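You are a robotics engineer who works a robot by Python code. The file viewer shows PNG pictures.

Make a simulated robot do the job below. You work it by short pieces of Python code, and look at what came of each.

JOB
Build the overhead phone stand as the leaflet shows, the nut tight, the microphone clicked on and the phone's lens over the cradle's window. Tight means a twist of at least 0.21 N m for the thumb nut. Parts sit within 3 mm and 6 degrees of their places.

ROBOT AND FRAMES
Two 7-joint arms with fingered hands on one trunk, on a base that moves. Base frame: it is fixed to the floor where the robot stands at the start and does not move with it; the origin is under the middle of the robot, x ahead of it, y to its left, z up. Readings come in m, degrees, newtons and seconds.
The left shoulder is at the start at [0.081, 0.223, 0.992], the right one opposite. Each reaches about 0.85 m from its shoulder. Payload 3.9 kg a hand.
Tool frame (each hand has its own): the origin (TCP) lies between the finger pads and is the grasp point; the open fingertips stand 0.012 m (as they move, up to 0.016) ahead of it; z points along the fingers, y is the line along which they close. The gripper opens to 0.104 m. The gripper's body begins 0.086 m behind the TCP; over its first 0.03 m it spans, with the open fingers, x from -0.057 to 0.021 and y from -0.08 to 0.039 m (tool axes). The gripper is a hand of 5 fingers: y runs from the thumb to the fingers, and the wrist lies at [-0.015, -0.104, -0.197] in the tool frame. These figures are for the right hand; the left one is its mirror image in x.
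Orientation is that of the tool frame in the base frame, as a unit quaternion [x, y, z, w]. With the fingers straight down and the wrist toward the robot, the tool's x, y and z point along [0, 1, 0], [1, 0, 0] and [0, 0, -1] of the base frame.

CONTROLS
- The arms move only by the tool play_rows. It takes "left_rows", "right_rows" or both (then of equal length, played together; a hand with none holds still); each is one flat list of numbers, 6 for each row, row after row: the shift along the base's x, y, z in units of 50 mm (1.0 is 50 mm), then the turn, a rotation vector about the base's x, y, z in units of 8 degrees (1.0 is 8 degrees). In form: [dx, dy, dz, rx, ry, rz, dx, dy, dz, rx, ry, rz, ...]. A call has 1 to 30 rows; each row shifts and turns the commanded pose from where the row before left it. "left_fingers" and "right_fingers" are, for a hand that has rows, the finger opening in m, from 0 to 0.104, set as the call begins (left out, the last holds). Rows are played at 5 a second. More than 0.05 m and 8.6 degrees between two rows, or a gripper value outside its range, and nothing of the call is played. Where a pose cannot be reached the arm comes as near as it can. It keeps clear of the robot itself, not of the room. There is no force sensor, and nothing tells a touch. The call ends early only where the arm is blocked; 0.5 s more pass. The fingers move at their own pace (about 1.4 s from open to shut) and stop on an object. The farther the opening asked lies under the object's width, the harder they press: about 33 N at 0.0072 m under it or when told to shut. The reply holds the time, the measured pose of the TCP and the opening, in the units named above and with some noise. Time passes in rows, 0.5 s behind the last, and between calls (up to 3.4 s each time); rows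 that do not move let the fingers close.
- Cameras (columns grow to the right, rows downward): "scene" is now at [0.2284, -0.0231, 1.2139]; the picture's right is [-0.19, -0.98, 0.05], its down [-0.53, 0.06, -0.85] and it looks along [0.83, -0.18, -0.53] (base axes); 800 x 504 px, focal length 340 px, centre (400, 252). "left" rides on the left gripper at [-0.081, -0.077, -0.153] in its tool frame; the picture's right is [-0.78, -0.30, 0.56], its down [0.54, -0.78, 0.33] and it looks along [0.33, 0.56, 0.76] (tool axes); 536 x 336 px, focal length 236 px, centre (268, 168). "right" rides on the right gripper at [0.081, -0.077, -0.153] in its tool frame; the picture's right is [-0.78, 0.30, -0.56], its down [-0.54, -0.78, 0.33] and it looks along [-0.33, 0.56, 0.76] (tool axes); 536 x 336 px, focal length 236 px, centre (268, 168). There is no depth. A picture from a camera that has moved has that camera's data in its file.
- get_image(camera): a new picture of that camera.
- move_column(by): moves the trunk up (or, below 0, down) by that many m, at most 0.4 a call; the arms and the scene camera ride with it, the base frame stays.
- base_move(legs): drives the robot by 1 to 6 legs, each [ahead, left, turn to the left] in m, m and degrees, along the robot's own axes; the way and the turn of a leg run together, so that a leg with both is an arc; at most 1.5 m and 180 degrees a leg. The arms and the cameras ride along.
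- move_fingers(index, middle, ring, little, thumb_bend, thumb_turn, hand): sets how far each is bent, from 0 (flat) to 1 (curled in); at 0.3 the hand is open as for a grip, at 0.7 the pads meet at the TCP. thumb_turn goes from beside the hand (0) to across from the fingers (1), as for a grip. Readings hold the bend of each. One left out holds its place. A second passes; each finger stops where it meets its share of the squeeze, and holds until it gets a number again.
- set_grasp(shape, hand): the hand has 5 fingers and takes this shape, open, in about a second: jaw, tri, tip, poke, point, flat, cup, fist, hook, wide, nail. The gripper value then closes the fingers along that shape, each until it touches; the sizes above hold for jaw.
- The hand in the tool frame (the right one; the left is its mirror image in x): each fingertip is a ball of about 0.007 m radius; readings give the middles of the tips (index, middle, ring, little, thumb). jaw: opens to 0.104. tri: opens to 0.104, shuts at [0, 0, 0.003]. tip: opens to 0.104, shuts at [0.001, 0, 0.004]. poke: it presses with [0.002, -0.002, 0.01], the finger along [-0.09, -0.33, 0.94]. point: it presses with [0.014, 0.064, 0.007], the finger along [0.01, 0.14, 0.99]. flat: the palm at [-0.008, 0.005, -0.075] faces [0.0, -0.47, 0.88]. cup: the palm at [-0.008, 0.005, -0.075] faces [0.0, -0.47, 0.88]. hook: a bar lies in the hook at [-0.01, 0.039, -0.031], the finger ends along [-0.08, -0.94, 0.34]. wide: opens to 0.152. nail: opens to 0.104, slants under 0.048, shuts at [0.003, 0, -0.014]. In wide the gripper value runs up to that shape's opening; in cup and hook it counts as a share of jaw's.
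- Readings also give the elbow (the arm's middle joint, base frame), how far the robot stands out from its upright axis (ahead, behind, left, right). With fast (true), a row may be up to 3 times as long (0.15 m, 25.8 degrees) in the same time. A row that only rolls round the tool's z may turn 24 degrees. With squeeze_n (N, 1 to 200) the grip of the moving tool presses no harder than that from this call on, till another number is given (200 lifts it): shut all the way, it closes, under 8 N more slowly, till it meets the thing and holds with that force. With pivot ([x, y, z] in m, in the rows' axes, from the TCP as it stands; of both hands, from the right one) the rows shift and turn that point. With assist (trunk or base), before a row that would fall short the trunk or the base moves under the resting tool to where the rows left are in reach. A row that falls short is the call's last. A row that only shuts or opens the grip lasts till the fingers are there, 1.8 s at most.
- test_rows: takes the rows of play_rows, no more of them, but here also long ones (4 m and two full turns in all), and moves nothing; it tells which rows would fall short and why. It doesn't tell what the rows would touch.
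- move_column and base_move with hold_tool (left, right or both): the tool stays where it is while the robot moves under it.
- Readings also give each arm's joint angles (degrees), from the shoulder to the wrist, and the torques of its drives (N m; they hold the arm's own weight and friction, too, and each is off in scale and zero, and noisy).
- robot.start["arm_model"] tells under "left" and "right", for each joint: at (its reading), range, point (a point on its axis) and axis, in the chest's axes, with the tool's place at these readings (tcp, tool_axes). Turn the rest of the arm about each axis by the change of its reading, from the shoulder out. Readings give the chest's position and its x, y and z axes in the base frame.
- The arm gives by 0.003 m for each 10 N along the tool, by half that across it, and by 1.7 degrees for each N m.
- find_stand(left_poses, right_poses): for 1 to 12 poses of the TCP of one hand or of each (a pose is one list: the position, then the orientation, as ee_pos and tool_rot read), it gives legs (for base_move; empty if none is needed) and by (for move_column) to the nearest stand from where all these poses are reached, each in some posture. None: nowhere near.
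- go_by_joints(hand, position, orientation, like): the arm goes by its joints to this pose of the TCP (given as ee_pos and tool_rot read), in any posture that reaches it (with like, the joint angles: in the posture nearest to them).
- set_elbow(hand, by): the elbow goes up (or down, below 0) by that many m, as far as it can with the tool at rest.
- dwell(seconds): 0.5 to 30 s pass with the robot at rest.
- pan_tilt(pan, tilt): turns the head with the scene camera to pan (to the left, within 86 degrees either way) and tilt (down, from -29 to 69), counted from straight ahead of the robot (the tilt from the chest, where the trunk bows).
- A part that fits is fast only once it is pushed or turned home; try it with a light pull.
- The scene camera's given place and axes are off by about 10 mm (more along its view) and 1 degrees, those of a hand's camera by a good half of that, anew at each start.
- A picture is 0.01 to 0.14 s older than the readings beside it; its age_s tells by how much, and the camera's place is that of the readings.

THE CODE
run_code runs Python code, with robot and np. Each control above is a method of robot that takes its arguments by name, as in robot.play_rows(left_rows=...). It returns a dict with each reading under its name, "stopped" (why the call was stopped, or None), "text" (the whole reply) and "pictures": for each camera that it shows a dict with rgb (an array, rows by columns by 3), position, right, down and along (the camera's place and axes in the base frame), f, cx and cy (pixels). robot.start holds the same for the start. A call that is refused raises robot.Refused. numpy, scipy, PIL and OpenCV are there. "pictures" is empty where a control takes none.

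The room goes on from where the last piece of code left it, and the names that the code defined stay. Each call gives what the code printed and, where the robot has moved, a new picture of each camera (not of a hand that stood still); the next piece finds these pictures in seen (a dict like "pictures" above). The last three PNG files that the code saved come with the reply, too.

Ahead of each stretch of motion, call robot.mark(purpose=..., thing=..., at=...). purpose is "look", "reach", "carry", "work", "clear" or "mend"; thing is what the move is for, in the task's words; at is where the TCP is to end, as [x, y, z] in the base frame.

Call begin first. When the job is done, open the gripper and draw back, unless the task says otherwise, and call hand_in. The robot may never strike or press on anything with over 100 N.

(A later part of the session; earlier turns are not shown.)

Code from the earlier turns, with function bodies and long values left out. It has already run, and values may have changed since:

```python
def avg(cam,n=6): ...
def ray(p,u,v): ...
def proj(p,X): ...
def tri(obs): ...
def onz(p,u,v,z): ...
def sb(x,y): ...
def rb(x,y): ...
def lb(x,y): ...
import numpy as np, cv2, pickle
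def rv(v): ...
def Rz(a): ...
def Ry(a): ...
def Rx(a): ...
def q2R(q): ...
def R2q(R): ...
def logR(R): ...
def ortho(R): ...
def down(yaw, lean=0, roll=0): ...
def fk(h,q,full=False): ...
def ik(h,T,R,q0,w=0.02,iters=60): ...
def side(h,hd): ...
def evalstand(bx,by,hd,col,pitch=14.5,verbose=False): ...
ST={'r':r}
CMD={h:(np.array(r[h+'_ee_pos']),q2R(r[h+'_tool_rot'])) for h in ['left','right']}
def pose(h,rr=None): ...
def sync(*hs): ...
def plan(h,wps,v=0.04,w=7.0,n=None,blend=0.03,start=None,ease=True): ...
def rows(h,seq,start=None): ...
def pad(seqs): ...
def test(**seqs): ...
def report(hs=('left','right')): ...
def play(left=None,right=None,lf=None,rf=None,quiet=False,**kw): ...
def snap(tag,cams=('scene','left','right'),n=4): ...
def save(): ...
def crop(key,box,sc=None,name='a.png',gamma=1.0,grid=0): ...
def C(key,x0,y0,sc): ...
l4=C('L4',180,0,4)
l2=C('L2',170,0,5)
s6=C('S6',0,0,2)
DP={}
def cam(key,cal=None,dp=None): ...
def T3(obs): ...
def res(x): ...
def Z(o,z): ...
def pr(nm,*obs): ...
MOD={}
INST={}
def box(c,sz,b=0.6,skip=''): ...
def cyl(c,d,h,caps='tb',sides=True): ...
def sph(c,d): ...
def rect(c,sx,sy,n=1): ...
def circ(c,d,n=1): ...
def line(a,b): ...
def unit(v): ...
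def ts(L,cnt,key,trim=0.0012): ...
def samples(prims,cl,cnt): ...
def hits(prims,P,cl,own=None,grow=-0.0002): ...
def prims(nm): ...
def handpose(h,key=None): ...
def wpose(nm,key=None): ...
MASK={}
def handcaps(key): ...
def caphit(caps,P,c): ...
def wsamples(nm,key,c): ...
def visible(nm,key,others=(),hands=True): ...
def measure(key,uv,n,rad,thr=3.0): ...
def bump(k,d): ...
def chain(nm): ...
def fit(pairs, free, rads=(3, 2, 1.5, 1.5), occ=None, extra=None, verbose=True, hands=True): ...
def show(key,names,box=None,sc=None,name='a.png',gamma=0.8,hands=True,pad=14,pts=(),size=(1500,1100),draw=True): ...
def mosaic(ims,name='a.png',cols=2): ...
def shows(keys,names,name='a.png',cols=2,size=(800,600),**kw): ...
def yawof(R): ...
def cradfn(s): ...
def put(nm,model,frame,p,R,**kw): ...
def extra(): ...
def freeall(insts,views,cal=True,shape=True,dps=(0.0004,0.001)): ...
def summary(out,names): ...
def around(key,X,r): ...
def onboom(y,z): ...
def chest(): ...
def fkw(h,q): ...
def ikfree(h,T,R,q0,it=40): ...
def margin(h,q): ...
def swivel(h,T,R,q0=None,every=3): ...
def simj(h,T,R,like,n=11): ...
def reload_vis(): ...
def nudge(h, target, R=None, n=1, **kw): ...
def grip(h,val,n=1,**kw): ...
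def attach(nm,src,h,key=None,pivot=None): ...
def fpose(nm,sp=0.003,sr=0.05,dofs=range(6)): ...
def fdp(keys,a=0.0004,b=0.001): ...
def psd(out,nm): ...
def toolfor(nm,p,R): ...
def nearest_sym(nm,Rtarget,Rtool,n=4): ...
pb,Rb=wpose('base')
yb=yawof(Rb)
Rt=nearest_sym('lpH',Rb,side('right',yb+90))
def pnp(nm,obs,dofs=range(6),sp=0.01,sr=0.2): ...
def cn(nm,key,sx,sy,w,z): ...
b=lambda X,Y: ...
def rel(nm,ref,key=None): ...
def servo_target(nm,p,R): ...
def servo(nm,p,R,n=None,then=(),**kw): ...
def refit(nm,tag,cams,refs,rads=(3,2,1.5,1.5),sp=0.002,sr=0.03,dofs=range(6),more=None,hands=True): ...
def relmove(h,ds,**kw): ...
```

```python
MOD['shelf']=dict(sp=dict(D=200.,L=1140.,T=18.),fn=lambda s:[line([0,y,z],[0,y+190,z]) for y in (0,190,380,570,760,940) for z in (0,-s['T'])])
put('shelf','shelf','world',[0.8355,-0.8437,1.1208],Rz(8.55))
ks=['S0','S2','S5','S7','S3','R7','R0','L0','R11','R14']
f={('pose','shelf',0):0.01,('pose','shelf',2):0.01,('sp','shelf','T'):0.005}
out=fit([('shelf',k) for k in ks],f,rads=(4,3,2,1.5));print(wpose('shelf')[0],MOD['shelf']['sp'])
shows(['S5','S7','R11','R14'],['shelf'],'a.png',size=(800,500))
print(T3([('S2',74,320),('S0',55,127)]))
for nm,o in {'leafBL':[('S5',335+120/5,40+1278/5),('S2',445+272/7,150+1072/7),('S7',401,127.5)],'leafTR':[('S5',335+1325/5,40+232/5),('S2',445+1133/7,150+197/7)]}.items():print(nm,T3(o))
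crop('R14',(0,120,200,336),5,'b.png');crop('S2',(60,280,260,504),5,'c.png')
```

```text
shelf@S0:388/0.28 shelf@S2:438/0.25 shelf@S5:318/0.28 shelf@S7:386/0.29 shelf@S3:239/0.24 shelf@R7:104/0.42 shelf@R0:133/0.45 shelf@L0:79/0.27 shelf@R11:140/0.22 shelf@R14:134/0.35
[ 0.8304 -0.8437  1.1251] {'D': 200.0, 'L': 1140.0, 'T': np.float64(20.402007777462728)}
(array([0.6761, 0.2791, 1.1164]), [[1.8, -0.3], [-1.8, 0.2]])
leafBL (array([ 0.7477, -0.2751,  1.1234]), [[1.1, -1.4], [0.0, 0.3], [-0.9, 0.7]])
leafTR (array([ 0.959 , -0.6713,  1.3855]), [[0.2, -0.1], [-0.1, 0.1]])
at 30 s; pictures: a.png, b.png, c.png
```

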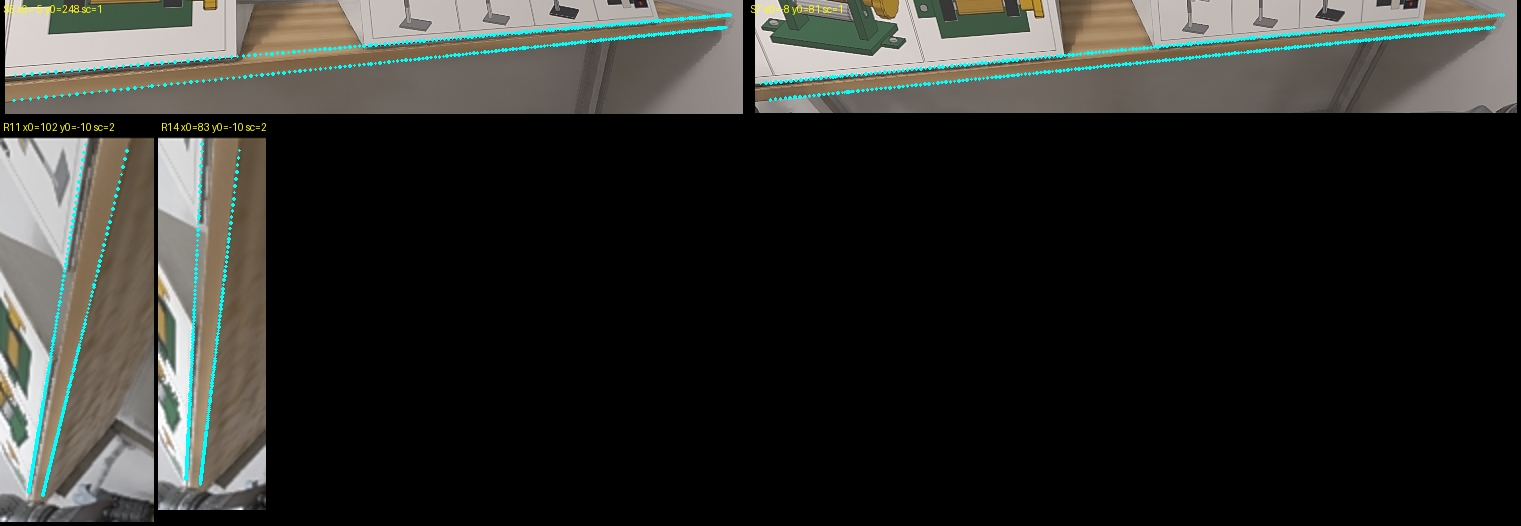

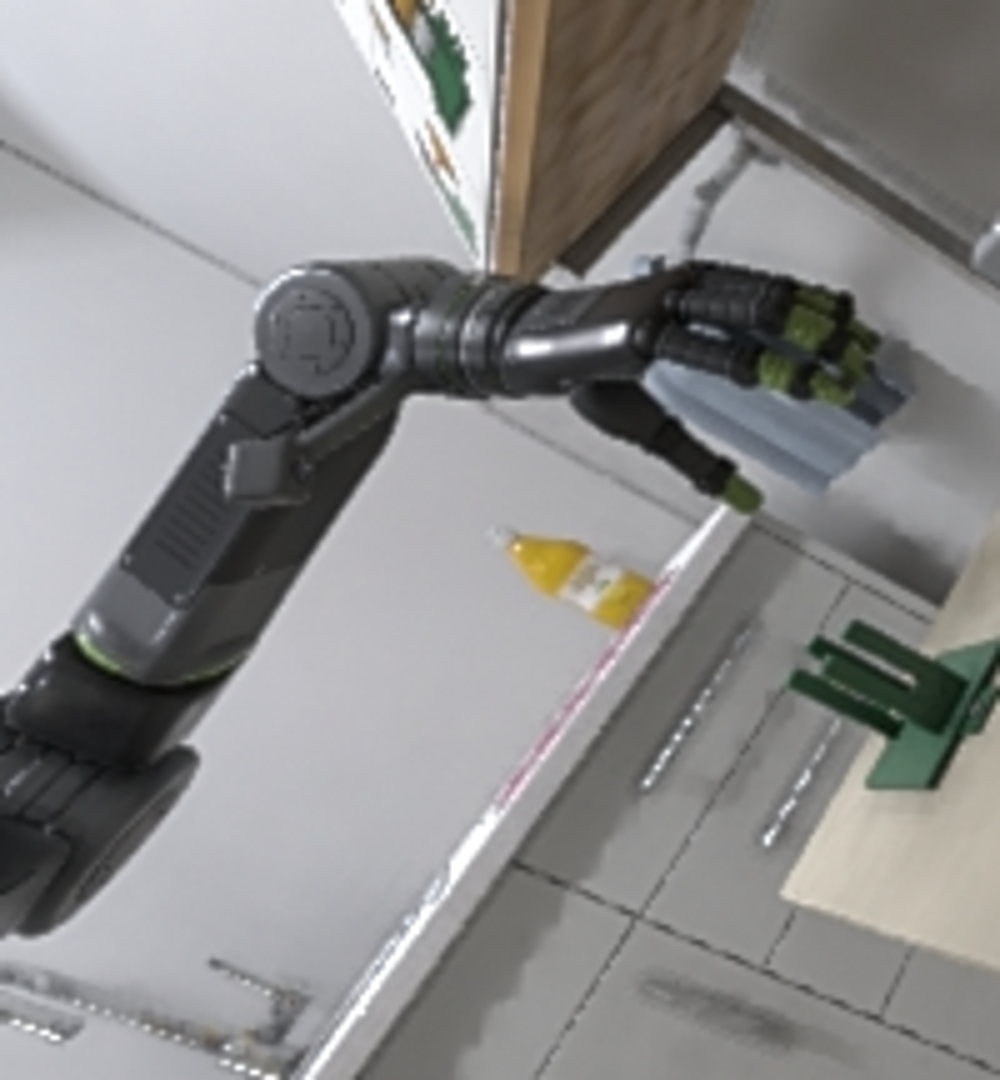

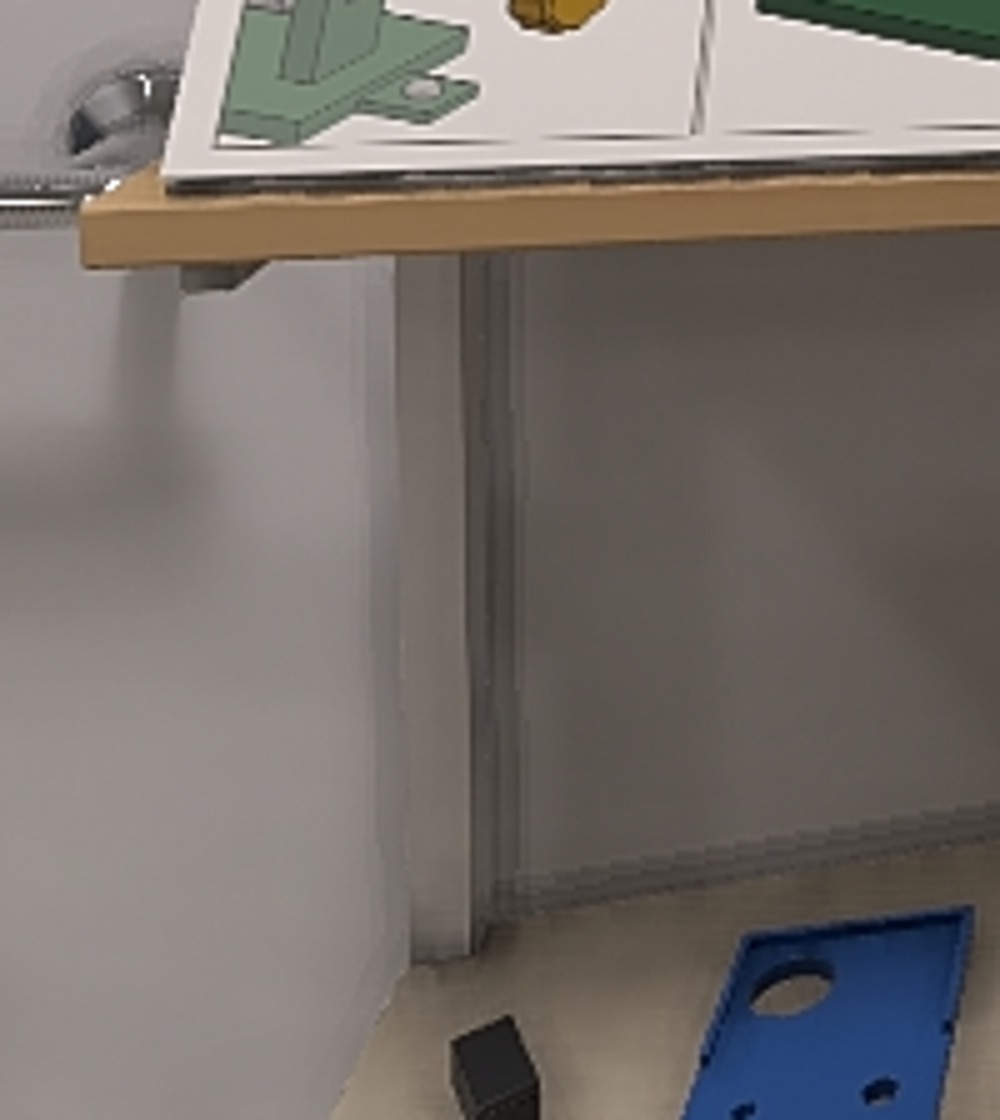

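```python
RT=Rz(8.55)
def tipsfor(op):
    y=op/2+0.007;return np.array([[0.006,y,0.004],[-0.011,y,0.004],[-0.027,y,0],[-0.043,y+0.003,-0.013],[0,-y-0.001,0.003]])
def handsph(h,p,R,op):
    m=np.array([-1 if h=='left' else 1,1,1]);tips=tipsfor(op);cs=[]
    for i,bx in enumerate([0.012,-0.010,-0.029,-0.046]):
        b=np.array([bx,0.026,-0.085]);t=tips[i];k1=np.array([(bx+t[0])/2,0.033+0.35*(t[1]-0.007),-0.045]);k2=np.array([t[0],0.35*k1[1]+0.65*t[1]+0.002,t[2]-0.02])
        cs+=[('fing',b,k1,0.0115),('fing',k1,k2,0.0095),('tip',k2,t,0.0075)]
    t=tips[4];b=np.array([0,-0.025,-0.1]);k=np.array([0,-0.03+0.5*(t[1]+0.008),-0.045]);cs+=[('thumb',b,k,0.017),('ttip',k,t,0.0085)]
    for bx in(0.003,-0.038):cs+=[('palm',np.array([bx,0.02,-0.09]),np.array([bx*0.6-0.006,-0.05,-0.135]),0.021)]
    cs+=[('wrist',np.array([-0.015,-0.065,-0.145]),np.array([-0.015,-0.104,-0.197]),0.04),('wrist',np.array([-0.015,-0.104,-0.197]),np.array([-0.015,-0.104,-0.197]),0.055),('cam',np.array([0.087,-0.085,-0.163]),np.array([0.087,-0.09,-0.17]),0.026)]
    out=[]
    for n,a,b,r_ in cs:
        for t in np.linspace(0,1,max(1,int(np.linalg.norm(b-a)/r_*1.3)+2)):out.append((n,p+R@((a+(b-a)*t)*m),r_))
    return out
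def armsph(h,q):
    pts=fkw(h,q)[2];out=[]
    for t in np.linspace(0,1,8):out.append(('fore',pts[3]+(pts[5]-pts[3])*t,0.05));out.append(('upper',pts[1]+(pts[3]-pts[1])*t,0.062))
    return out
def dbox(P,lo,hi):
    d=np.maximum(np.array(lo)-P,P-np.array(hi));return np.linalg.norm(np.maximum(d,0),axis=1)+np.minimum(d.max(1),0)
EXTRA={'green':([0.535,-0.05,0.78],[0.625,0.10,0.862]),'tray':([0.585,-0.235,0.78],[0.70,-0.115,0.815]),'knob':([0.745,-0.152,0.78],[0.797,-0.10,0.808])}
def obstacles(P,insts):
    U=P@RT;o={'shelf':dbox(U,[0.694,-0.96,1.10],[1.0,0.18,1.125]),'bracket':dbox(U,[0.72,0.13,1.08],[1.0,0.165,1.10]),'back':0.893-U[:,0],'rwall':U[:,1]+0.92,'table':dbox(U,[0.48,-0.91,0.75],[0.9,0.175,0.7797])}
    n=np.array([-0.26,0,0.149]);n/=np.linalg.norm(n);dl=(U-[0.698,0,1.125])@n;o['leaf']=np.maximum(np.maximum(dl,1.125-U[:,2]),U[:,2]-1.45)
    for k,(lo,hi) in EXTRA.items():o[k]=dbox(U,lo,hi)
    for nm in insts:
        p,R=wpose(nm);L=(P-p)@R;d=np.full(len(P),9.)
        for q in prims(nm):
            if q['t']=='box':d=np.minimum(d,dbox(L,q['c']-q['h'],q['c']+q['h']))
            elif q['t']=='cyl':
                e=np.c_[np.linalg.norm((L-q['c'])[:,:2],axis=1)-q['r'],np.abs((L-q['c'])[:,2])-q['h']];d=np.minimum(d,np.linalg.norm(np.maximum(e,0),axis=1)+np.minimum(e.max(1),0))
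            elif q['t']=='sph':d=np.minimum(d,np.linalg.norm(L-q['c'],axis=1)-q['r'])
        o[nm]=d
    return o
def heldsph(nm,p,R):
    o=INST[nm];out=[]
    for q in prims(nm):
        if q['t'] in('box','cyl'):
            hh=q['h'] if q['t']=='box' else np.array([q['r'],q['r'],q['h']]);g=[np.linspace(-x,x,max(2,int(2*x/0.012)+1)) for x in hh]
            for X in np.array(np.meshgrid(*g)).reshape(3,-1).T:out.append(('held',p+R@(o['p']+o['R']@(q['c']+X)),0.0))
    return out
def clear(h,seq,op,insts,held=None,q0=None,thr=0.03,other=None,verbose=True,start=None):
    q=np.array(q0 if q0 is not None else ST['r'][h+'_joint angles'],float);best={};mm=(999,0,0)
    oh='left' if h=='right' else 'right'
    if other is None:other=handsph(oh,*pose(oh),ST['r'][oh+'_opening'])+armsph(oh,ST['r'][oh+'_joint angles'])
    OP=np.array([x[1] for x in other]);OR=np.array([x[2] for x in other])
    for i,(p,R) in enumerate(seq):
        q,e,_=ikfree(h,p,R,q);m=margin(h,q)
        if m.min()<mm[0]:mm=(m.min().round(),m.argmin()+1,i)
        S=handsph(h,p,R,op if np.isscalar(op) else op[i])+armsph(h,q)+(heldsph(held,p,R) if held else []);P=np.array([x[1] for x in S]);rr=np.array([x[2] for x in S])
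        ob=obstacles(P,insts);ob['other']=(np.linalg.norm(P[:,None]-OP[None],axis=2)-OR).min(1)
        for k,d in ob.items():
            d=d-rr
            for part in set(x[0] for x in S):
                dm=min(dd for dd,x in zip(d,S) if x[0]==part)
                if dm<best.get((k,part),(thr,))[0]:best[(k,part)]=(dm,i)
    if verbose:print(h,len(seq),'rows; joint margin',mm,'end q',q.round(),'elb',fkw(h,q)[2][3].round(2),'\n  ',{f'{k[0]}/{k[1]}':f'{v[0]*1e3:.0f}@{v[1]}' for k,v in sorted(best.items(),key=lambda kv:kv[1][0])})
    return q
for nm,o in {'green':[l4(713,917),l4(1025,891),l2(402,672),l2(587,625)],'tray':[l4(482,730),l4(757,673),l4(709,402)],'knob':[l4(283,715)]}.items():print(nm,[(Z(x,0.785 if nm!='knob' else 0.805)@RT).round(3) for x in o])
print('post top',T3([l4(875,935),l2(425,292),s6(172,598)]))
put('lpS','lp','base',[0,0,0.012],np.eye(3))
ONT=['base','lpS','up','boom','nut','wt','mic','lamp','phone','crad']
p,R=wpose('up');ug=p+R[:,2]*0.082;ug[2]=0.7935;uR=down(yawof(Rz(8.54))-90);print(ug,R[:,2],uR[:,0])
pl,Rl=CMD['left'];sl=plan('left',[([0.655,0.055,0.87],down(-76)),(ug+[0,0,0.03],uR),(ug+[0,0,0.004],uR)],v=0.03)
q=clear('left',sl,0.046,ONT)
pr_,Rr_=CMD['right'];sr=plan('right',[(pr_+[0,0,0.004]-Rr_[:,2]*0.04,Rr_),(pr_+[0.02,0,0.04]-Rr_[:,2]*0.085,Rr_)],v=0.03)
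q=clear('right',sr,0.05,ONT)
```

```text
green [array([ 0.619, -0.034,  0.785]), array([ 0.54 , -0.034,  0.785]), array([0.62 , 0.083, 0.785]), array([0.538, 0.085, 0.785])]
tray [array([ 0.693, -0.109,  0.785]), array([ 0.595, -0.109,  0.785]), array([ 0.594, -0.218,  0.785])]
knob [array([ 0.772, -0.126,  0.805])]
post top (array([0.5725, 0.0652, 0.8557]), [[-8.3, -3.7], [-3.5, -0.1], [-2.3, 11.5]])
[0.6941 0.0466 0.7935] [-0.9889 -0.1485  0.    ] [0.9889 0.1485 0.    ]
left 7 rows; joint margin (np.float64(35.0), np.int64(4), 0) end q [ 74.  65. -85.  87. 117. -57. -68.] elb [0.43 0.27 1.07] 
   {'leaf/wrist': '-24@1', 'leaf/fore': '-19@1', 'shelf/wrist': '-11@2', 'shelf/fore': '-6@2', 'knob/tip': '6@6', 'table/ttip': '6@6', 'table/tip': '6@6', 'crad/ttip': '11@6', 'up/tip': '12@6', 'up/ttip': '12@6', 'tray/fing': '12@6', 'tray/tip': '15@6', 'knob/fing': '15@6', 'up/fing': '18@6', 'green/ttip': '23@2', 'table/fing': '24@6'}
right 5 rows; joint margin (np.float64(19.0), np.int64(5), 4) end q [ 23.  49. -18.  79. 145. -63.  -7.] elb [ 0.28 -0.7   0.93] 
   {'lpS/tip': '13@0', 'lpS/ttip': '13@0', 'lpS/fing': '24@0', 'base/tip': '29@0'}
at 30 s; pictures: none, as the robot has not moved
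```

```python
def W(u,v,z): return RT@np.array([u,v,z])
EXTRA['green']=([0.555,-0.03,0.78],[0.605,0.085,0.862]);EXTRA['tray']=([0.59,-0.235,0.78],[0.695,-0.106,0.815])
p,R=wpose('up');ug=p+R[:,2]*0.078;ug[2]=0.7935;print(ug@RT,pl@RT)
sl=plan('left',[(W(0.648,-0.045,0.835),down(-60)),(ug+[0,0,0.03],uR),(ug+[0,0,0.004],uR)],v=0.03,blend=0.015)
q=clear('left',sl,0.046,ONT)
put('upH','up','left',uR.T@(p-ug),uR.T@R)
Ru=nearest_sym('upH',Rb,side('left',yb-90));T2=toolfor('upH',pb+[0,0,0.012+0.155+0.014],Ru);print(T2)
def slerp(R0_,R1_,t):return rv(t*logR(R1_@R0_.T))@R0_
so=plan('left',[(ug+[0,0,0.032],uR),(W(0.66,-0.075,0.865),slerp(uR,T2[1],0.2)),(W(0.60,-0.25,0.97),slerp(uR,T2[1],0.65)),(T2[0]+W(0,0.04,0.025),slerp(uR,T2[1],0.97)),T2],v=0.035,start=(ug,uR),blend=0.02)
q2=clear('left',so,0.022,[n for n in ONT if n!='up'],held='upH',q0=q,other=handsph('right',*sr[-1],0.05))
```

```text
[ 0.6973 -0.0571  0.7935] [ 0.6501 -0.0311  0.9331]
left 9 rows; joint margin (np.float64(33.0), np.int64(4), 0) end q [ 74.  65. -86.  86. 117. -57. -69.] elb [0.43 0.27 1.07] 
   {'leaf/wrist': '-8@1', 'leaf/fore': '-2@1', 'tray/fing': '3@8', 'knob/tip': '4@8', 'tray/tip': '6@8', 'table/ttip': '6@8', 'table/tip': '6@8', 'crad/ttip': '10@8', 'up/tip': '12@8', 'up/ttip': '12@8', 'shelf/wrist': '13@0', 'knob/fing': '14@8', 'up/fing': '18@8', 'shelf/fore': '18@0', 'green/thumb': '21@3', 'green/ttip': '22@3', 'table/fing': '24@8'}
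(array([ 0.6257, -0.4291,  1.0385]), array([[ 0.    ,  0.9887,  0.1496],
       [ 0.    ,  0.1496, -0.9887],
       [-1.    ,  0.    , -0.    ]]))
left 22 rows; joint margin (np.float64(-2.0), np.int64(5), 18) end q [ 73.  17. -90. 119. 161.  61.  -5.] elb [0.56 0.05 1.01] 
   {'lpS/held': '15@21', 'tray/fing': '16@0', 'table/held': '17@0', 'tray/tip': '18@0', 'shelf/wrist': '19@3', 'table/ttip': '20@0', 'leaf/upper': '20@18', 'table/tip': '20@0', 'knob/tip': '20@0', 'shelf/fore': '20@1', 'leaf/fore': '23@4', 'knob/fing': '25@0', 'crad/ttip': '26@0', 'bracket/wrist': '29@3'}
at 30 s; pictures: none, as the robot has not moved
```

```python
_ob=obstacles
def obstacles(P,insts):
    o=_ob(P,insts);U=(P@RT)[:,[0,2]];a=np.array([0.698,1.125]);b=np.array([0.875,1.43]);t=np.clip((U-a)@(b-a)/((b-a)@(b-a)),0,1);o['leaf']=np.linalg.norm(U-a-np.outer(t,b-a),axis=1);return o
q=clear('left',sl,0.04,ONT,thr=0.02)
t=test(left=sl)
robot.mark(purpose="clear", thing="lower post", at=[float(x) for x in sr[-1][0]])
play(right=[(pr_+[0,0,0.002],Rr_),(pr_+[0,0,0.004],Rr_)]+sr,rf=0.055)
if 'every row' in t['text']:
    robot.mark(purpose="reach", thing="upper post", at=[float(x) for x in ug])
    r=play(left=sl,lf=0.04);print(r['left_fingertips'])
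    snap(15);save()
    mosaic([show('L15',['up','crad','green'],(150,100,420,336),4,None),show('R15',['lpS','base'],None,None,None,size=(700,900))],'a.png')
```

```text
left 9 rows; joint margin (np.float64(33.0), np.int64(4), 0) end q [ 74.  65. -86.  86. 117. -57. -69.] elb [0.43 0.27 1.07] 
   {'tray/fing': '5@8', 'table/ttip': '6@8', 'table/tip': '6@8', 'knob/tip': '6@8', 'tray/tip': '8@8', 'up/tip': '9@8', 'up/ttip': '9@8', 'shelf/wrist': '13@0', 'crad/ttip': '13@8', 'knob/fing': '15@8', 'up/fing': '16@8', 'leaf/wrist': '18@0', 'shelf/fore': '18@0'}
9 rows: every row is in reach
left fingertips at the last pose, as now bent (base frame): [[0.701, -0.012, 0.795], [0.718, -0.01, 0.794], [0.735, -0.009, 0.798], [0.75, -0.004, 0.817], [0.69, 0.105, 0.796]]
t 31.6 stopped None chest [0.1979, -0.2262, 1.1281]
right [ 0.6577 -0.5175  0.9183] err mm [-0.1  2.5 -1. ] deg [-0.03  0.1  -0.25] open 0.0542 bend [0.49, 0.49, 0.49, 0.49, 0.5, 1.0] 
   q [21.2, 48.0, -14.8, 80.4, 142.0, -62.7, -4.6] elb [0.2782, -0.6973, 0.9162] tq [10.62, 10.51, 4.83, 4.84, 0.89, -0.06, -0.17]
t 33.7 stopped None chest [0.1982, -0.2263, 1.1281]
left [0.6988 0.0476 0.7978] err mm [0.8 0.4 0.3] deg [0.23 0.02 0.06] open 0.0404 bend [0.55, 0.55, 0.54, 0.55, 0.55, 1.0] 
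   q [71.9, 64.9, -82.0, 86.4, 116.0, -58.6, -68.3] elb [0.4242, 0.266, 1.0644] tq [12.54, 5.48, 6.36, 2.61, 0.57, 0.39, 0.14]
[[-0.0052, 0.0268, 0.0038], [0.0112, 0.0269, 0.0029], [0.0264, 0.028, 0.0007], [0.0418, 0.0296, -0.012], [0.0001, -0.0269, 0.0031]]
at 34 s; pictures: scene, right, left, a.png
```

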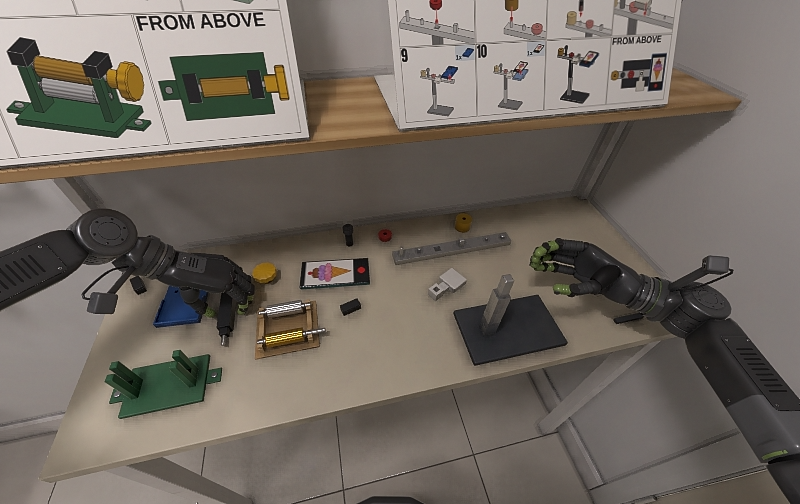

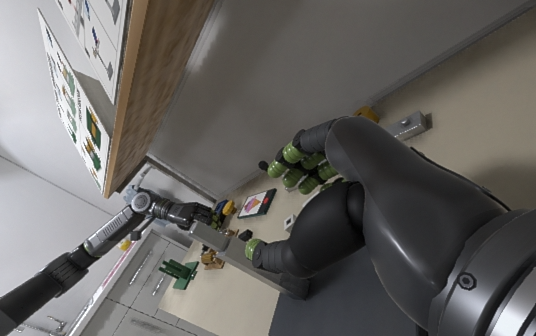

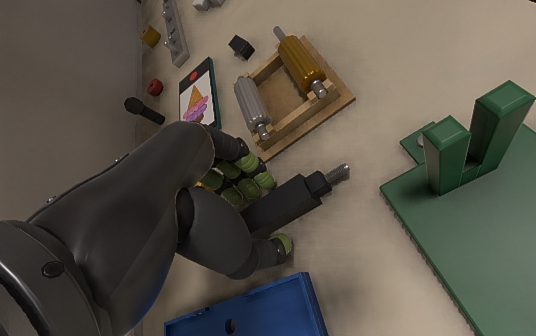

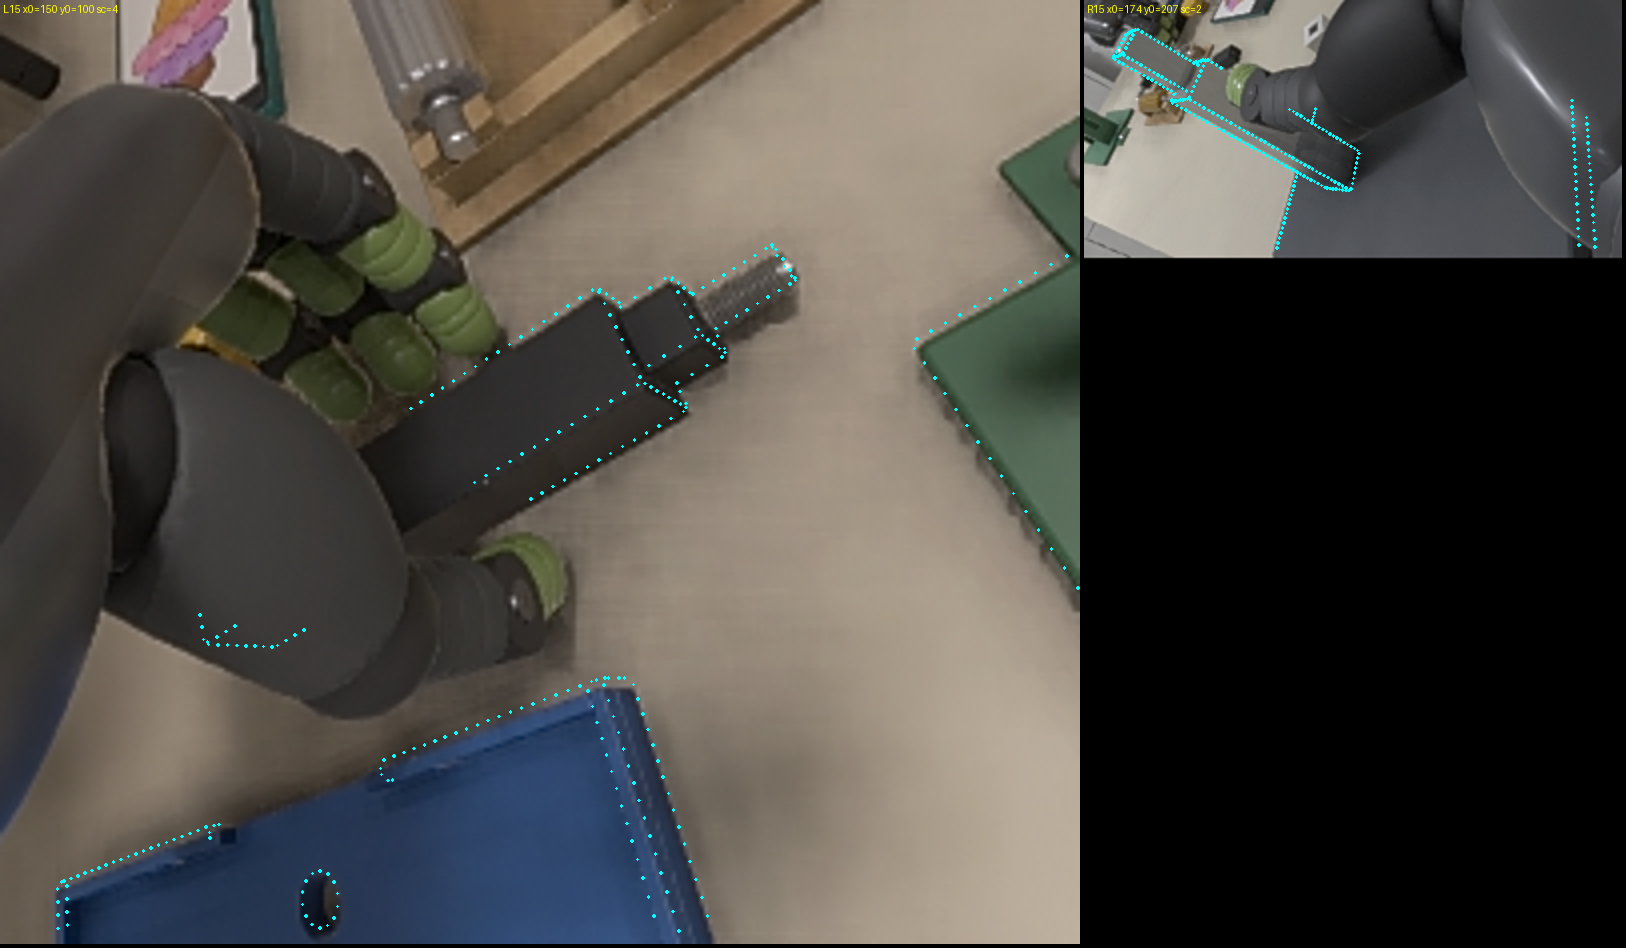

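```python
MASK['L15']=[[(0,150),(190,120),(235,135),(278,185),(240,210),(252,236),(295,232),(295,262),(235,282),(175,255),(150,336),(0,336)]]
MASK['R9']=[[(536,200),(350,112),(290,140),(263,175),(298,205),(290,235),(245,230),(245,262),(305,276),(365,250),(400,336),(536,336)]]
MASK['R15']=[[(536,200),(350,112),(295,135),(268,170),(305,200),(290,235),(243,238),(246,266),(305,278),(365,250),(400,336),(536,336)]]
V3=['S0','R0','L0','R2','L2','R4','L4','S5','S6','S7','R7','R8','R9'];V4=['L15','R15','S15','R14']
use=['base','lp','up','boom','wt','lamp','phone','crad','front','green']
pairs=[(n,k) for n in use for k in V3]+[(n,k) for n in use+['lpS'] if n!='lp' for k in V4 if not(k=='R14' and n=='lpS') and not(k!='L15' and n in('up','crad'))]
f=freeall(use,V3+V4)
for k in list(f):
    if k[0]=='sp' and ((k[1]=='boom' and k[2] in('dw','dm','da','db','hp')) or (k[1]=='crad' and k[2]=='t')):del f[k]
f.update(fpose('lpS',0.0005,0.01))
FAR=['tile1','tile2','leafBR','leafdot','screwR','cone']
out=fit(pairs,f,rads=(3,2,1.5),extra=extra,verbose=False);summary(out,use);rel('lpS','base')
for k in V3+V4:print(k,(DP[k][:3]*1e3).round(2),np.degrees(DP[k][3:]).round(3))
show('L15',['up','crad','green'],(150,100,420,336),4,'a.png')
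mosaic([crop('L15',(155,262,335,336),8,None,0.7),crop('L4',(205,245,315,330),10,None,0.7)],'b.png',1)
```

```text
scene [ -2.0023  -9.6947 -16.7926] [-0.5574  0.703  -1.1033] sd [np.float64(0.5), np.float64(0.53), np.float64(0.43), np.float64(0.71), np.float64(0.7), np.float64(0.57)]
left [-0.6153  1.2905 -3.6812] [0.1641 0.0632 0.2654] sd [np.float64(0.52), np.float64(0.46), np.float64(0.46), np.float64(0.76), np.float64(0.84), np.float64(0.77)]
right [ 0.3799  0.5041 -5.2282] [-0.3263 -0.3749  0.2717] sd [np.float64(0.38), np.float64(0.44), np.float64(0.34), np.float64(0.57), np.float64(0.67), np.float64(0.61)]
zt 0.7806792720194115 (np.float64(0.0011377859400669528), np.float64(0.00030088631400135085))
base [ 0.6267 -0.4321  0.7807] 8.56 {'W': 109.4, 'L': 179.9, 'H': 12.2, 'cx': 0.5, 'cy': -45.4, 's': 14.0, 'sh': 40.3}
lp [ 0.5998 -0.2681  0.7918] 10.38 {'w': 22.2, 'L': 114.9, 's': 14.7, 'sh': 39.8}
up [0.7759 0.0589 0.7916] 8.52 {'w': 21.8, 'L': 114.9, 's': 13.9, 'sh': 12.7, 'd': 7.3, 'dh': 18.5}
boom [ 0.836  -0.3737  0.7807] 9.64 {'W': 30.8, 'y0': 100.2, 'y1': -175.3, 'H': 13.4, 's': 14.2, 'yw': 82.8, 'dw': 7.0, 'hw': 20.7, 'ym': 43.3, 'dm': 7.0, 'hm': 8.0, 'yl': -54.8, 'sl': 10.4, 'hl': 16.5, 'ya': -118.3, 'da': 5.0, 'yb': -155.0, 'db': 8.0, 'hp': 5.0}
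wt [ 0.9164 -0.4489  0.7807] 0.0 {'d': 36.7, 'h': 28.2, 'dh': 7.5}
lamp [ 0.7206 -0.3528  0.7807] 126.5 {'a': 22.1, 'ah': 19.8, 's': 10.3, 'nw': 17.9, 'nh': 11.6, 'x0': 30.6, 'x1': 69.3, 'W': 42.9, 'H': 14.7}
phone [ 0.7864 -0.1493  0.7807] 91.49 {'L': 140.6, 'W': 64.2, 'H': 9.8, 'px': 11.5, 'pl': 99.5, 'pw': 62.0, 'dx': -54.6, 'dd': 15.3}
crad [0.7589 0.1404 0.7807] 4.29 {'L': 150.5, 'W': 77.2, 'H': 12.1, 'F': 7.5, 't': 3.5, 'g': 43.0, 'ya': 20.0, 'yb': -20.0, 'da': 5.8, 'db': 10.3, 'wx': 51.4, 'wy': 17.3, 'wd': 26.2}
front [ 0.5159 -0.2011  0.7807] 8.53 {}
green [0.5706 0.1113 0.7807] 8.51 {'W': 79.4, 'L': 119.3, 'H': 6.8}
lpS in base mm [ 0.26  0.02 12.69] tilt x,y deg [-0.13  0.06] yaw -0.16
S0 [ 0.05 -0.02  0.03] [-0.008 -0.015  0.009]
R0 [-0.62 -0.12  0.25] [-0.036 -0.029  0.   ]
L0 [ 0.27 -0.16 -0.05] [ 0.013  0.034 -0.029]
R2 [-0.36 -0.61 -0.03] [-0.032 -0.063  0.007]
L2 [-0.14 -0.09 -0.02] [-0.011 -0.015  0.048]
R4 [ 0.06 -0.08  0.53] [ 0.028  0.026 -0.02 ]
L4 [-0.01  0.61 -0.2 ] [-0.039  0.03   0.009]
S5 [-0.01 -0.13 -0.03] [ 0.018  0.007 -0.007]
S6 [-0.04  0.08  0.09] [-0.012  0.005 -0.014]
S7 [ 0.08  0.01 -0.11] [-0.007  0.001 -0.009]
R7 [0.98 0.06 0.1 ] [0.044 0.111 0.   ]
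R8 [ 0.42 -0.33 -0.2 ] [0.073 0.052 0.099]
R9 [-0.34  0.23 -0.28] [ 0.001 -0.008 -0.076]
L15 [-0.12 -0.35  0.26] [ 0.038 -0.048 -0.026]
R15 [-0.04  0.04 -0.31] [-0.015 -0.061  0.004]
S15 [-0.05  0.12  0.03] [-0.002  0.011 -0.005]
R14 [-0.09  0.82 -0.08] [-0.066 -0.031 -0.011]
at 34 s; pictures: a.png, b.png
```

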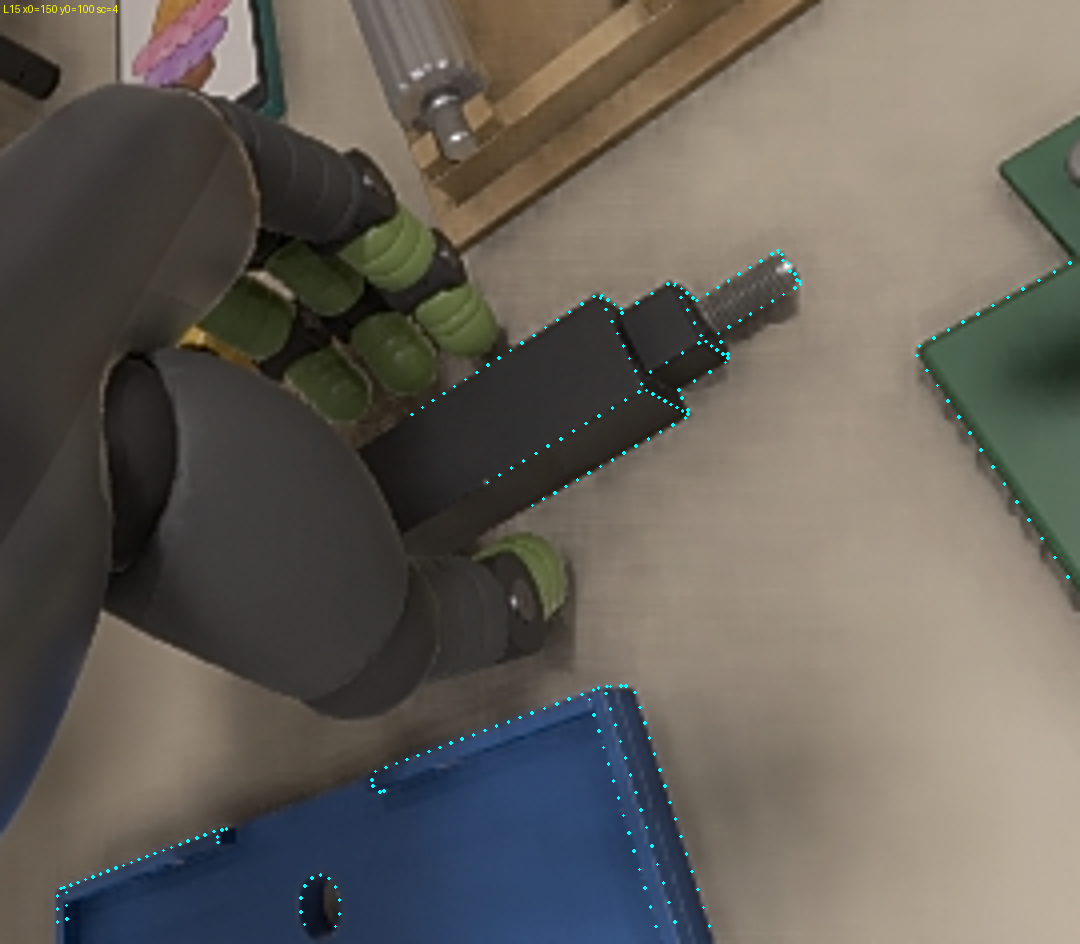

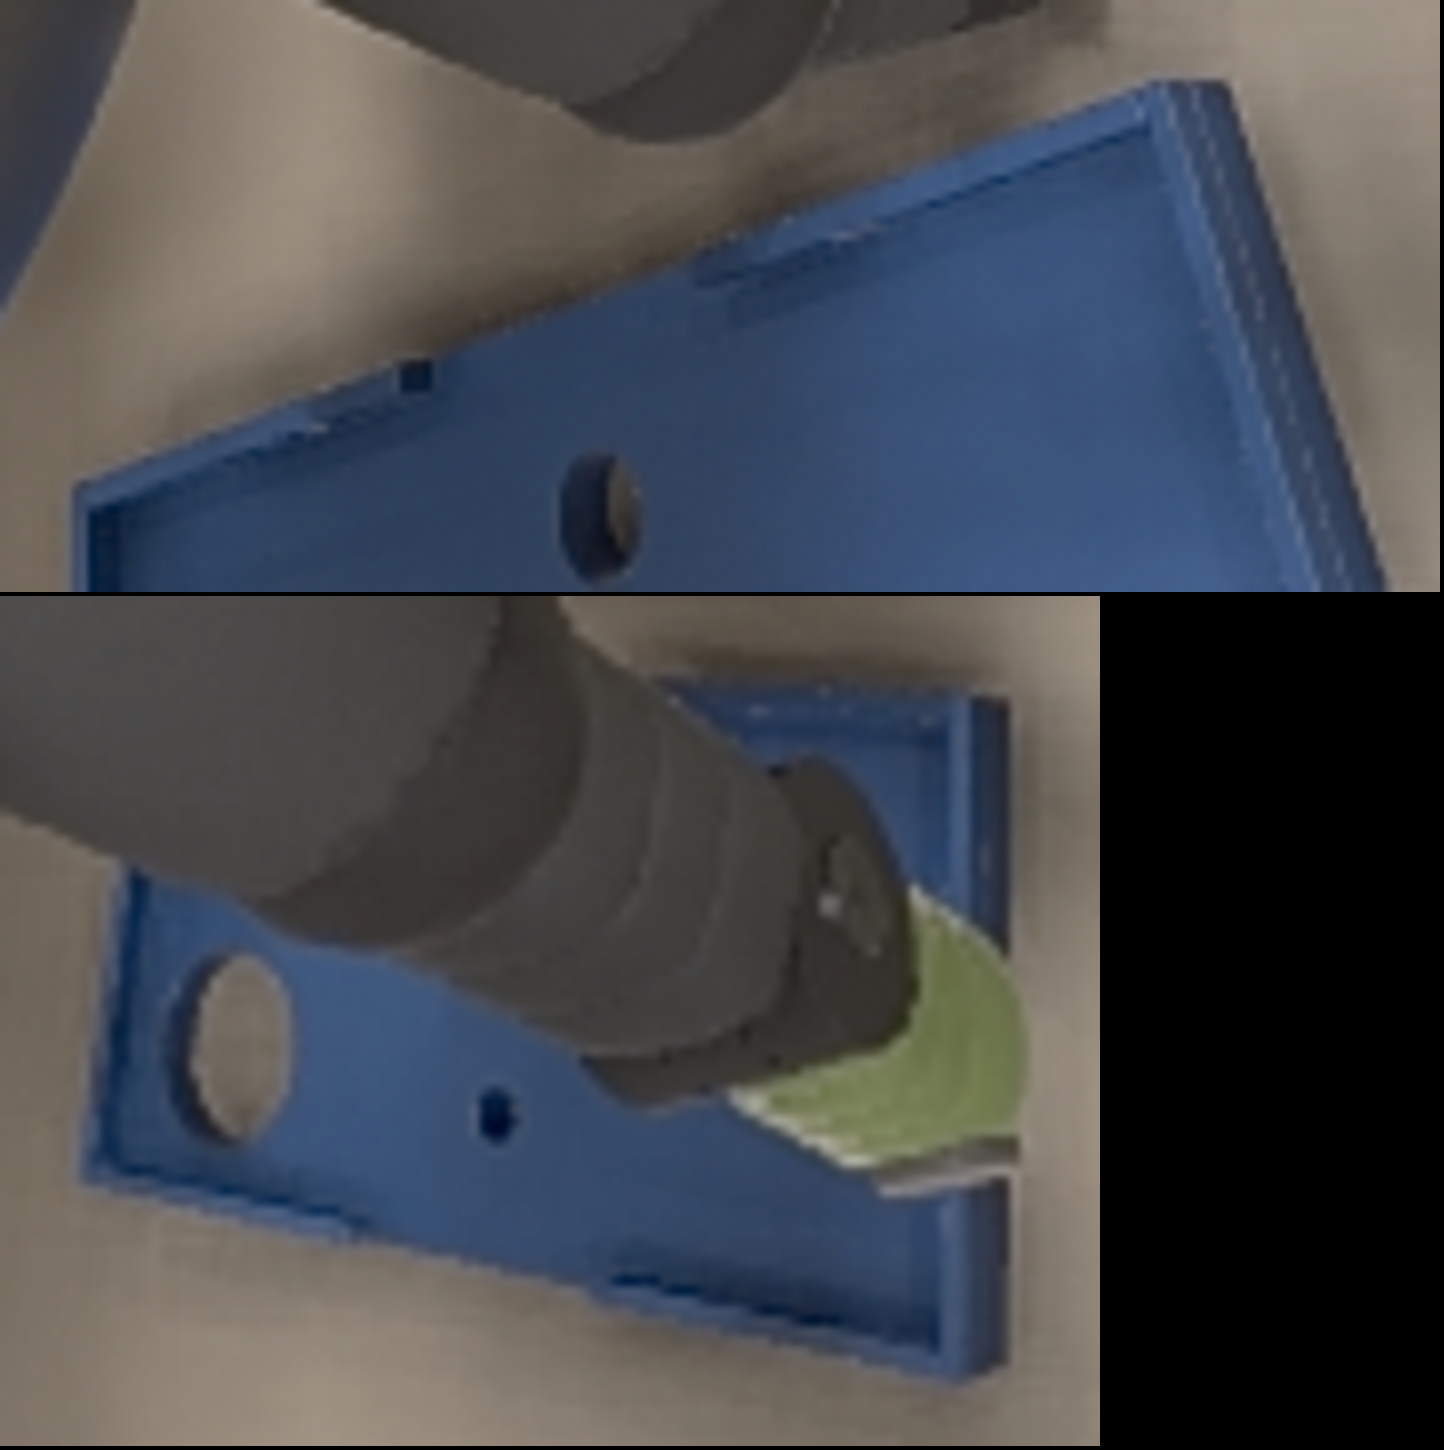

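```python
p,R=wpose('up');ug=p+R[:,2]*0.078;ug[2]=0.7942
nudge('left',ug)
r=ST['r']=robot.move_fingers(index=0.8,middle=0.8,ring=0.8,thumb_bend=0.8,hand='left');report(['left']);print(r['left_fingertips'])
snap(16,('left','scene'))
attach('upH','up','left','L16')
MASK['L16']=[[(0,150),(190,120),(235,135),(262,165),(268,188),(240,205),(250,224),(285,222),(287,250),(235,280),(175,255),(150,336),(0,336)]]
out=refit('upH',16,'LS',['crad','green','phone'],rads=(4,3,2,1.5))
mosaic([show('L16',['upH'],(170,130,370,290),5,None),show('S16',['upH'],(200,265,260,355),9,None)])
```

```text
t 34.2 stopped None chest [0.1982, -0.2253, 1.1265]
left [0.6989 0.0449 0.7945] err mm [ 0.9 -2.1  0.6] deg [0.23 0.02 0.06] open 0.0404 bend [0.55, 0.55, 0.54, 0.55, 0.55, 1.0] 
   q [71.6, 64.8, -82.0, 86.4, 115.9, -58.2, -68.3] elb [0.4264, 0.2646, 1.0673] tq [12.47, 4.57, 6.34, 2.04, 0.63, 0.43, 0.05]
t 35.4 stopped None chest [0.1981, -0.2253, 1.1265]
left [0.6973 0.0449 0.7947] err mm [-0.7 -2.1  0.8] deg [0.11 0.01 0.06] open 0.0174 bend [0.66, 0.73, 0.76, 0.55, 0.67, 0.95] 
   q [71.6, 64.8, -82.0, 86.4, 115.9, -58.3, -68.3] elb [0.4248, 0.2673, 1.066] tq [12.2, 5.07, 5.9, 2.4, 0.51, 0.27, 0.12]
[[-0.0055, 0.0155, 0.0021], [0.0131, 0.0051, -0.0056], [0.0255, -0.004, -0.0114], [0.0431, 0.03, -0.0121], [-0.0128, -0.0156, 0.0043]]
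upH@L16:6/0.29 crad@L16:14/0.45 green@L16:43/0.25 phone@L16:142/0.29 upH@S16:14/0.83 crad@S16:70/0.58 green@S16:139/0.16 phone@S16:195/0.25
upH d [ 0.79  1.71  0.29  0.36 -0.71 -0.97] sd [0.52 0.68 0.97 1.56 1.38 1.08]
at 36 s; pictures: scene, left, a.png
```

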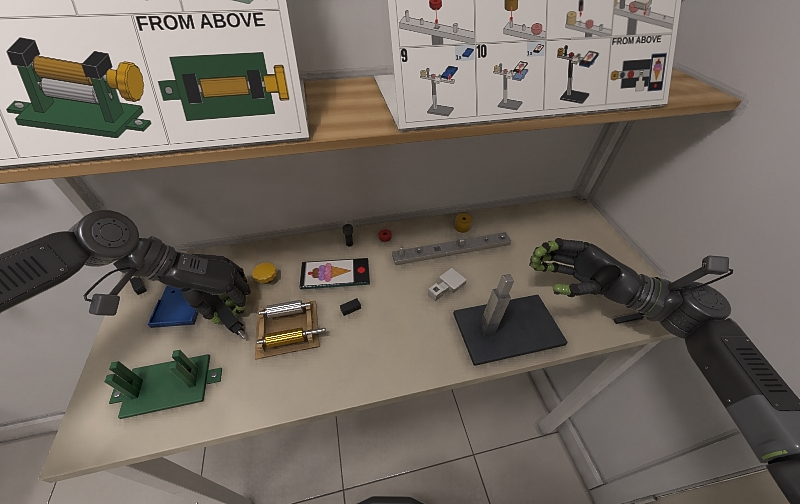

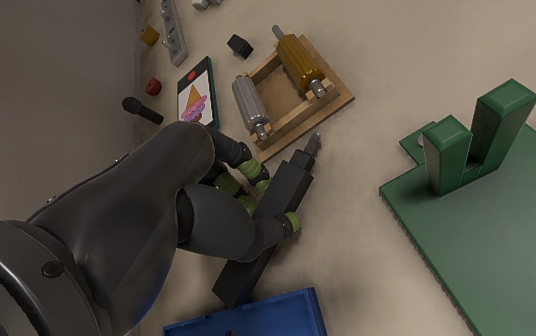

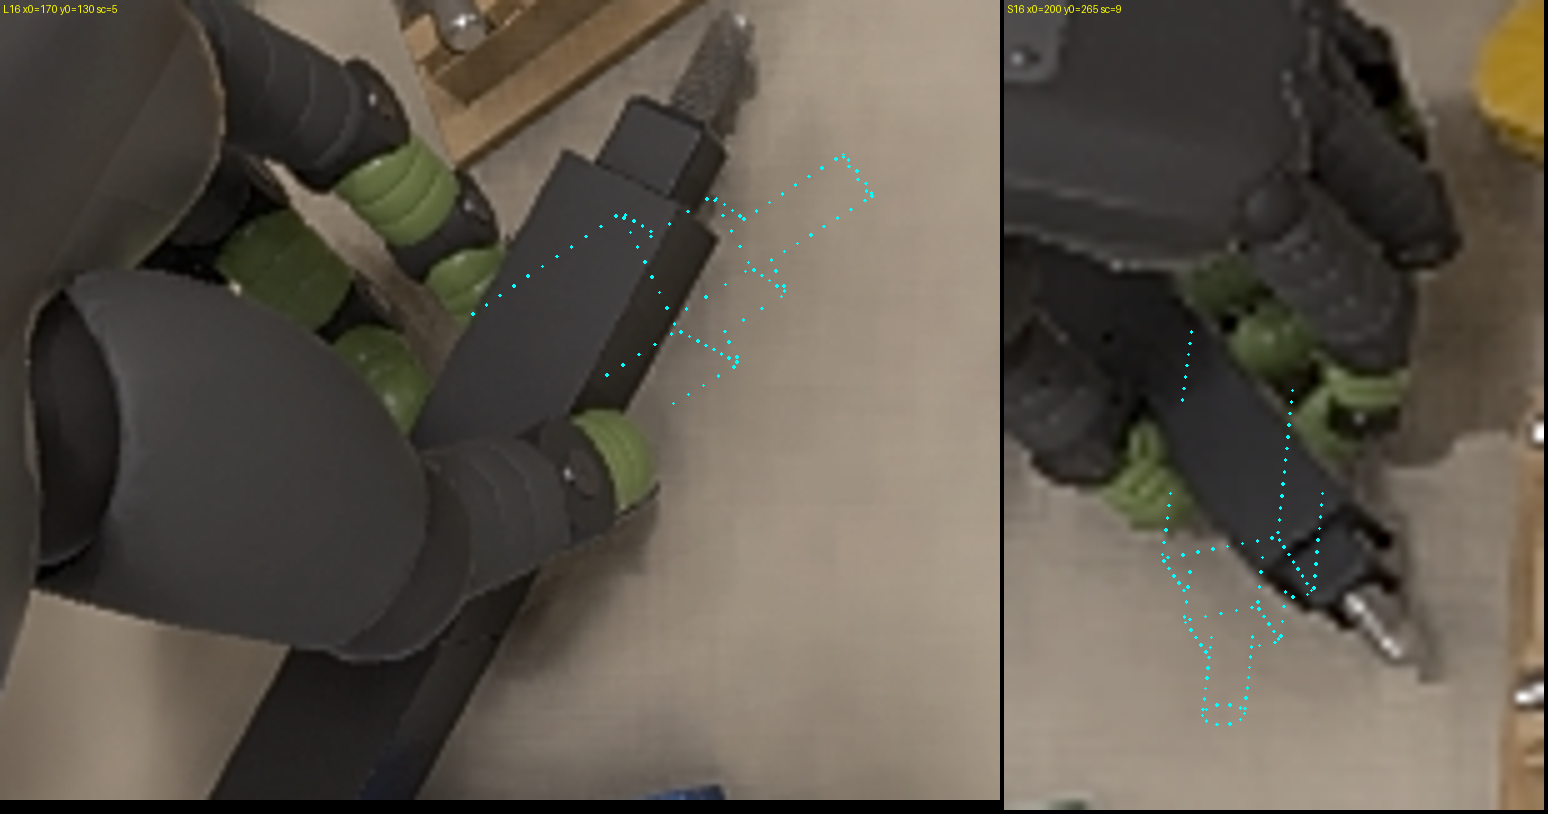

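```python
l16=C('L16',170,130,5);l16f=C('L16',0,0,1)
print([Z(l16(*u),0.8026) for u in [(565,150),(672,205)]],Z(l16f(213,289),0.8026))
mosaic([crop('L16',(150,120,340,336),5,None,0.6),crop('S16',(140,265,260,355),6,None,0.6)])
```

```text
[array([0.6718, 0.0143, 0.8026]), array([0.6573, 0.0317, 0.8026])] [0.7576 0.0924 0.8026]
at 36 s; pictures: a.png
```

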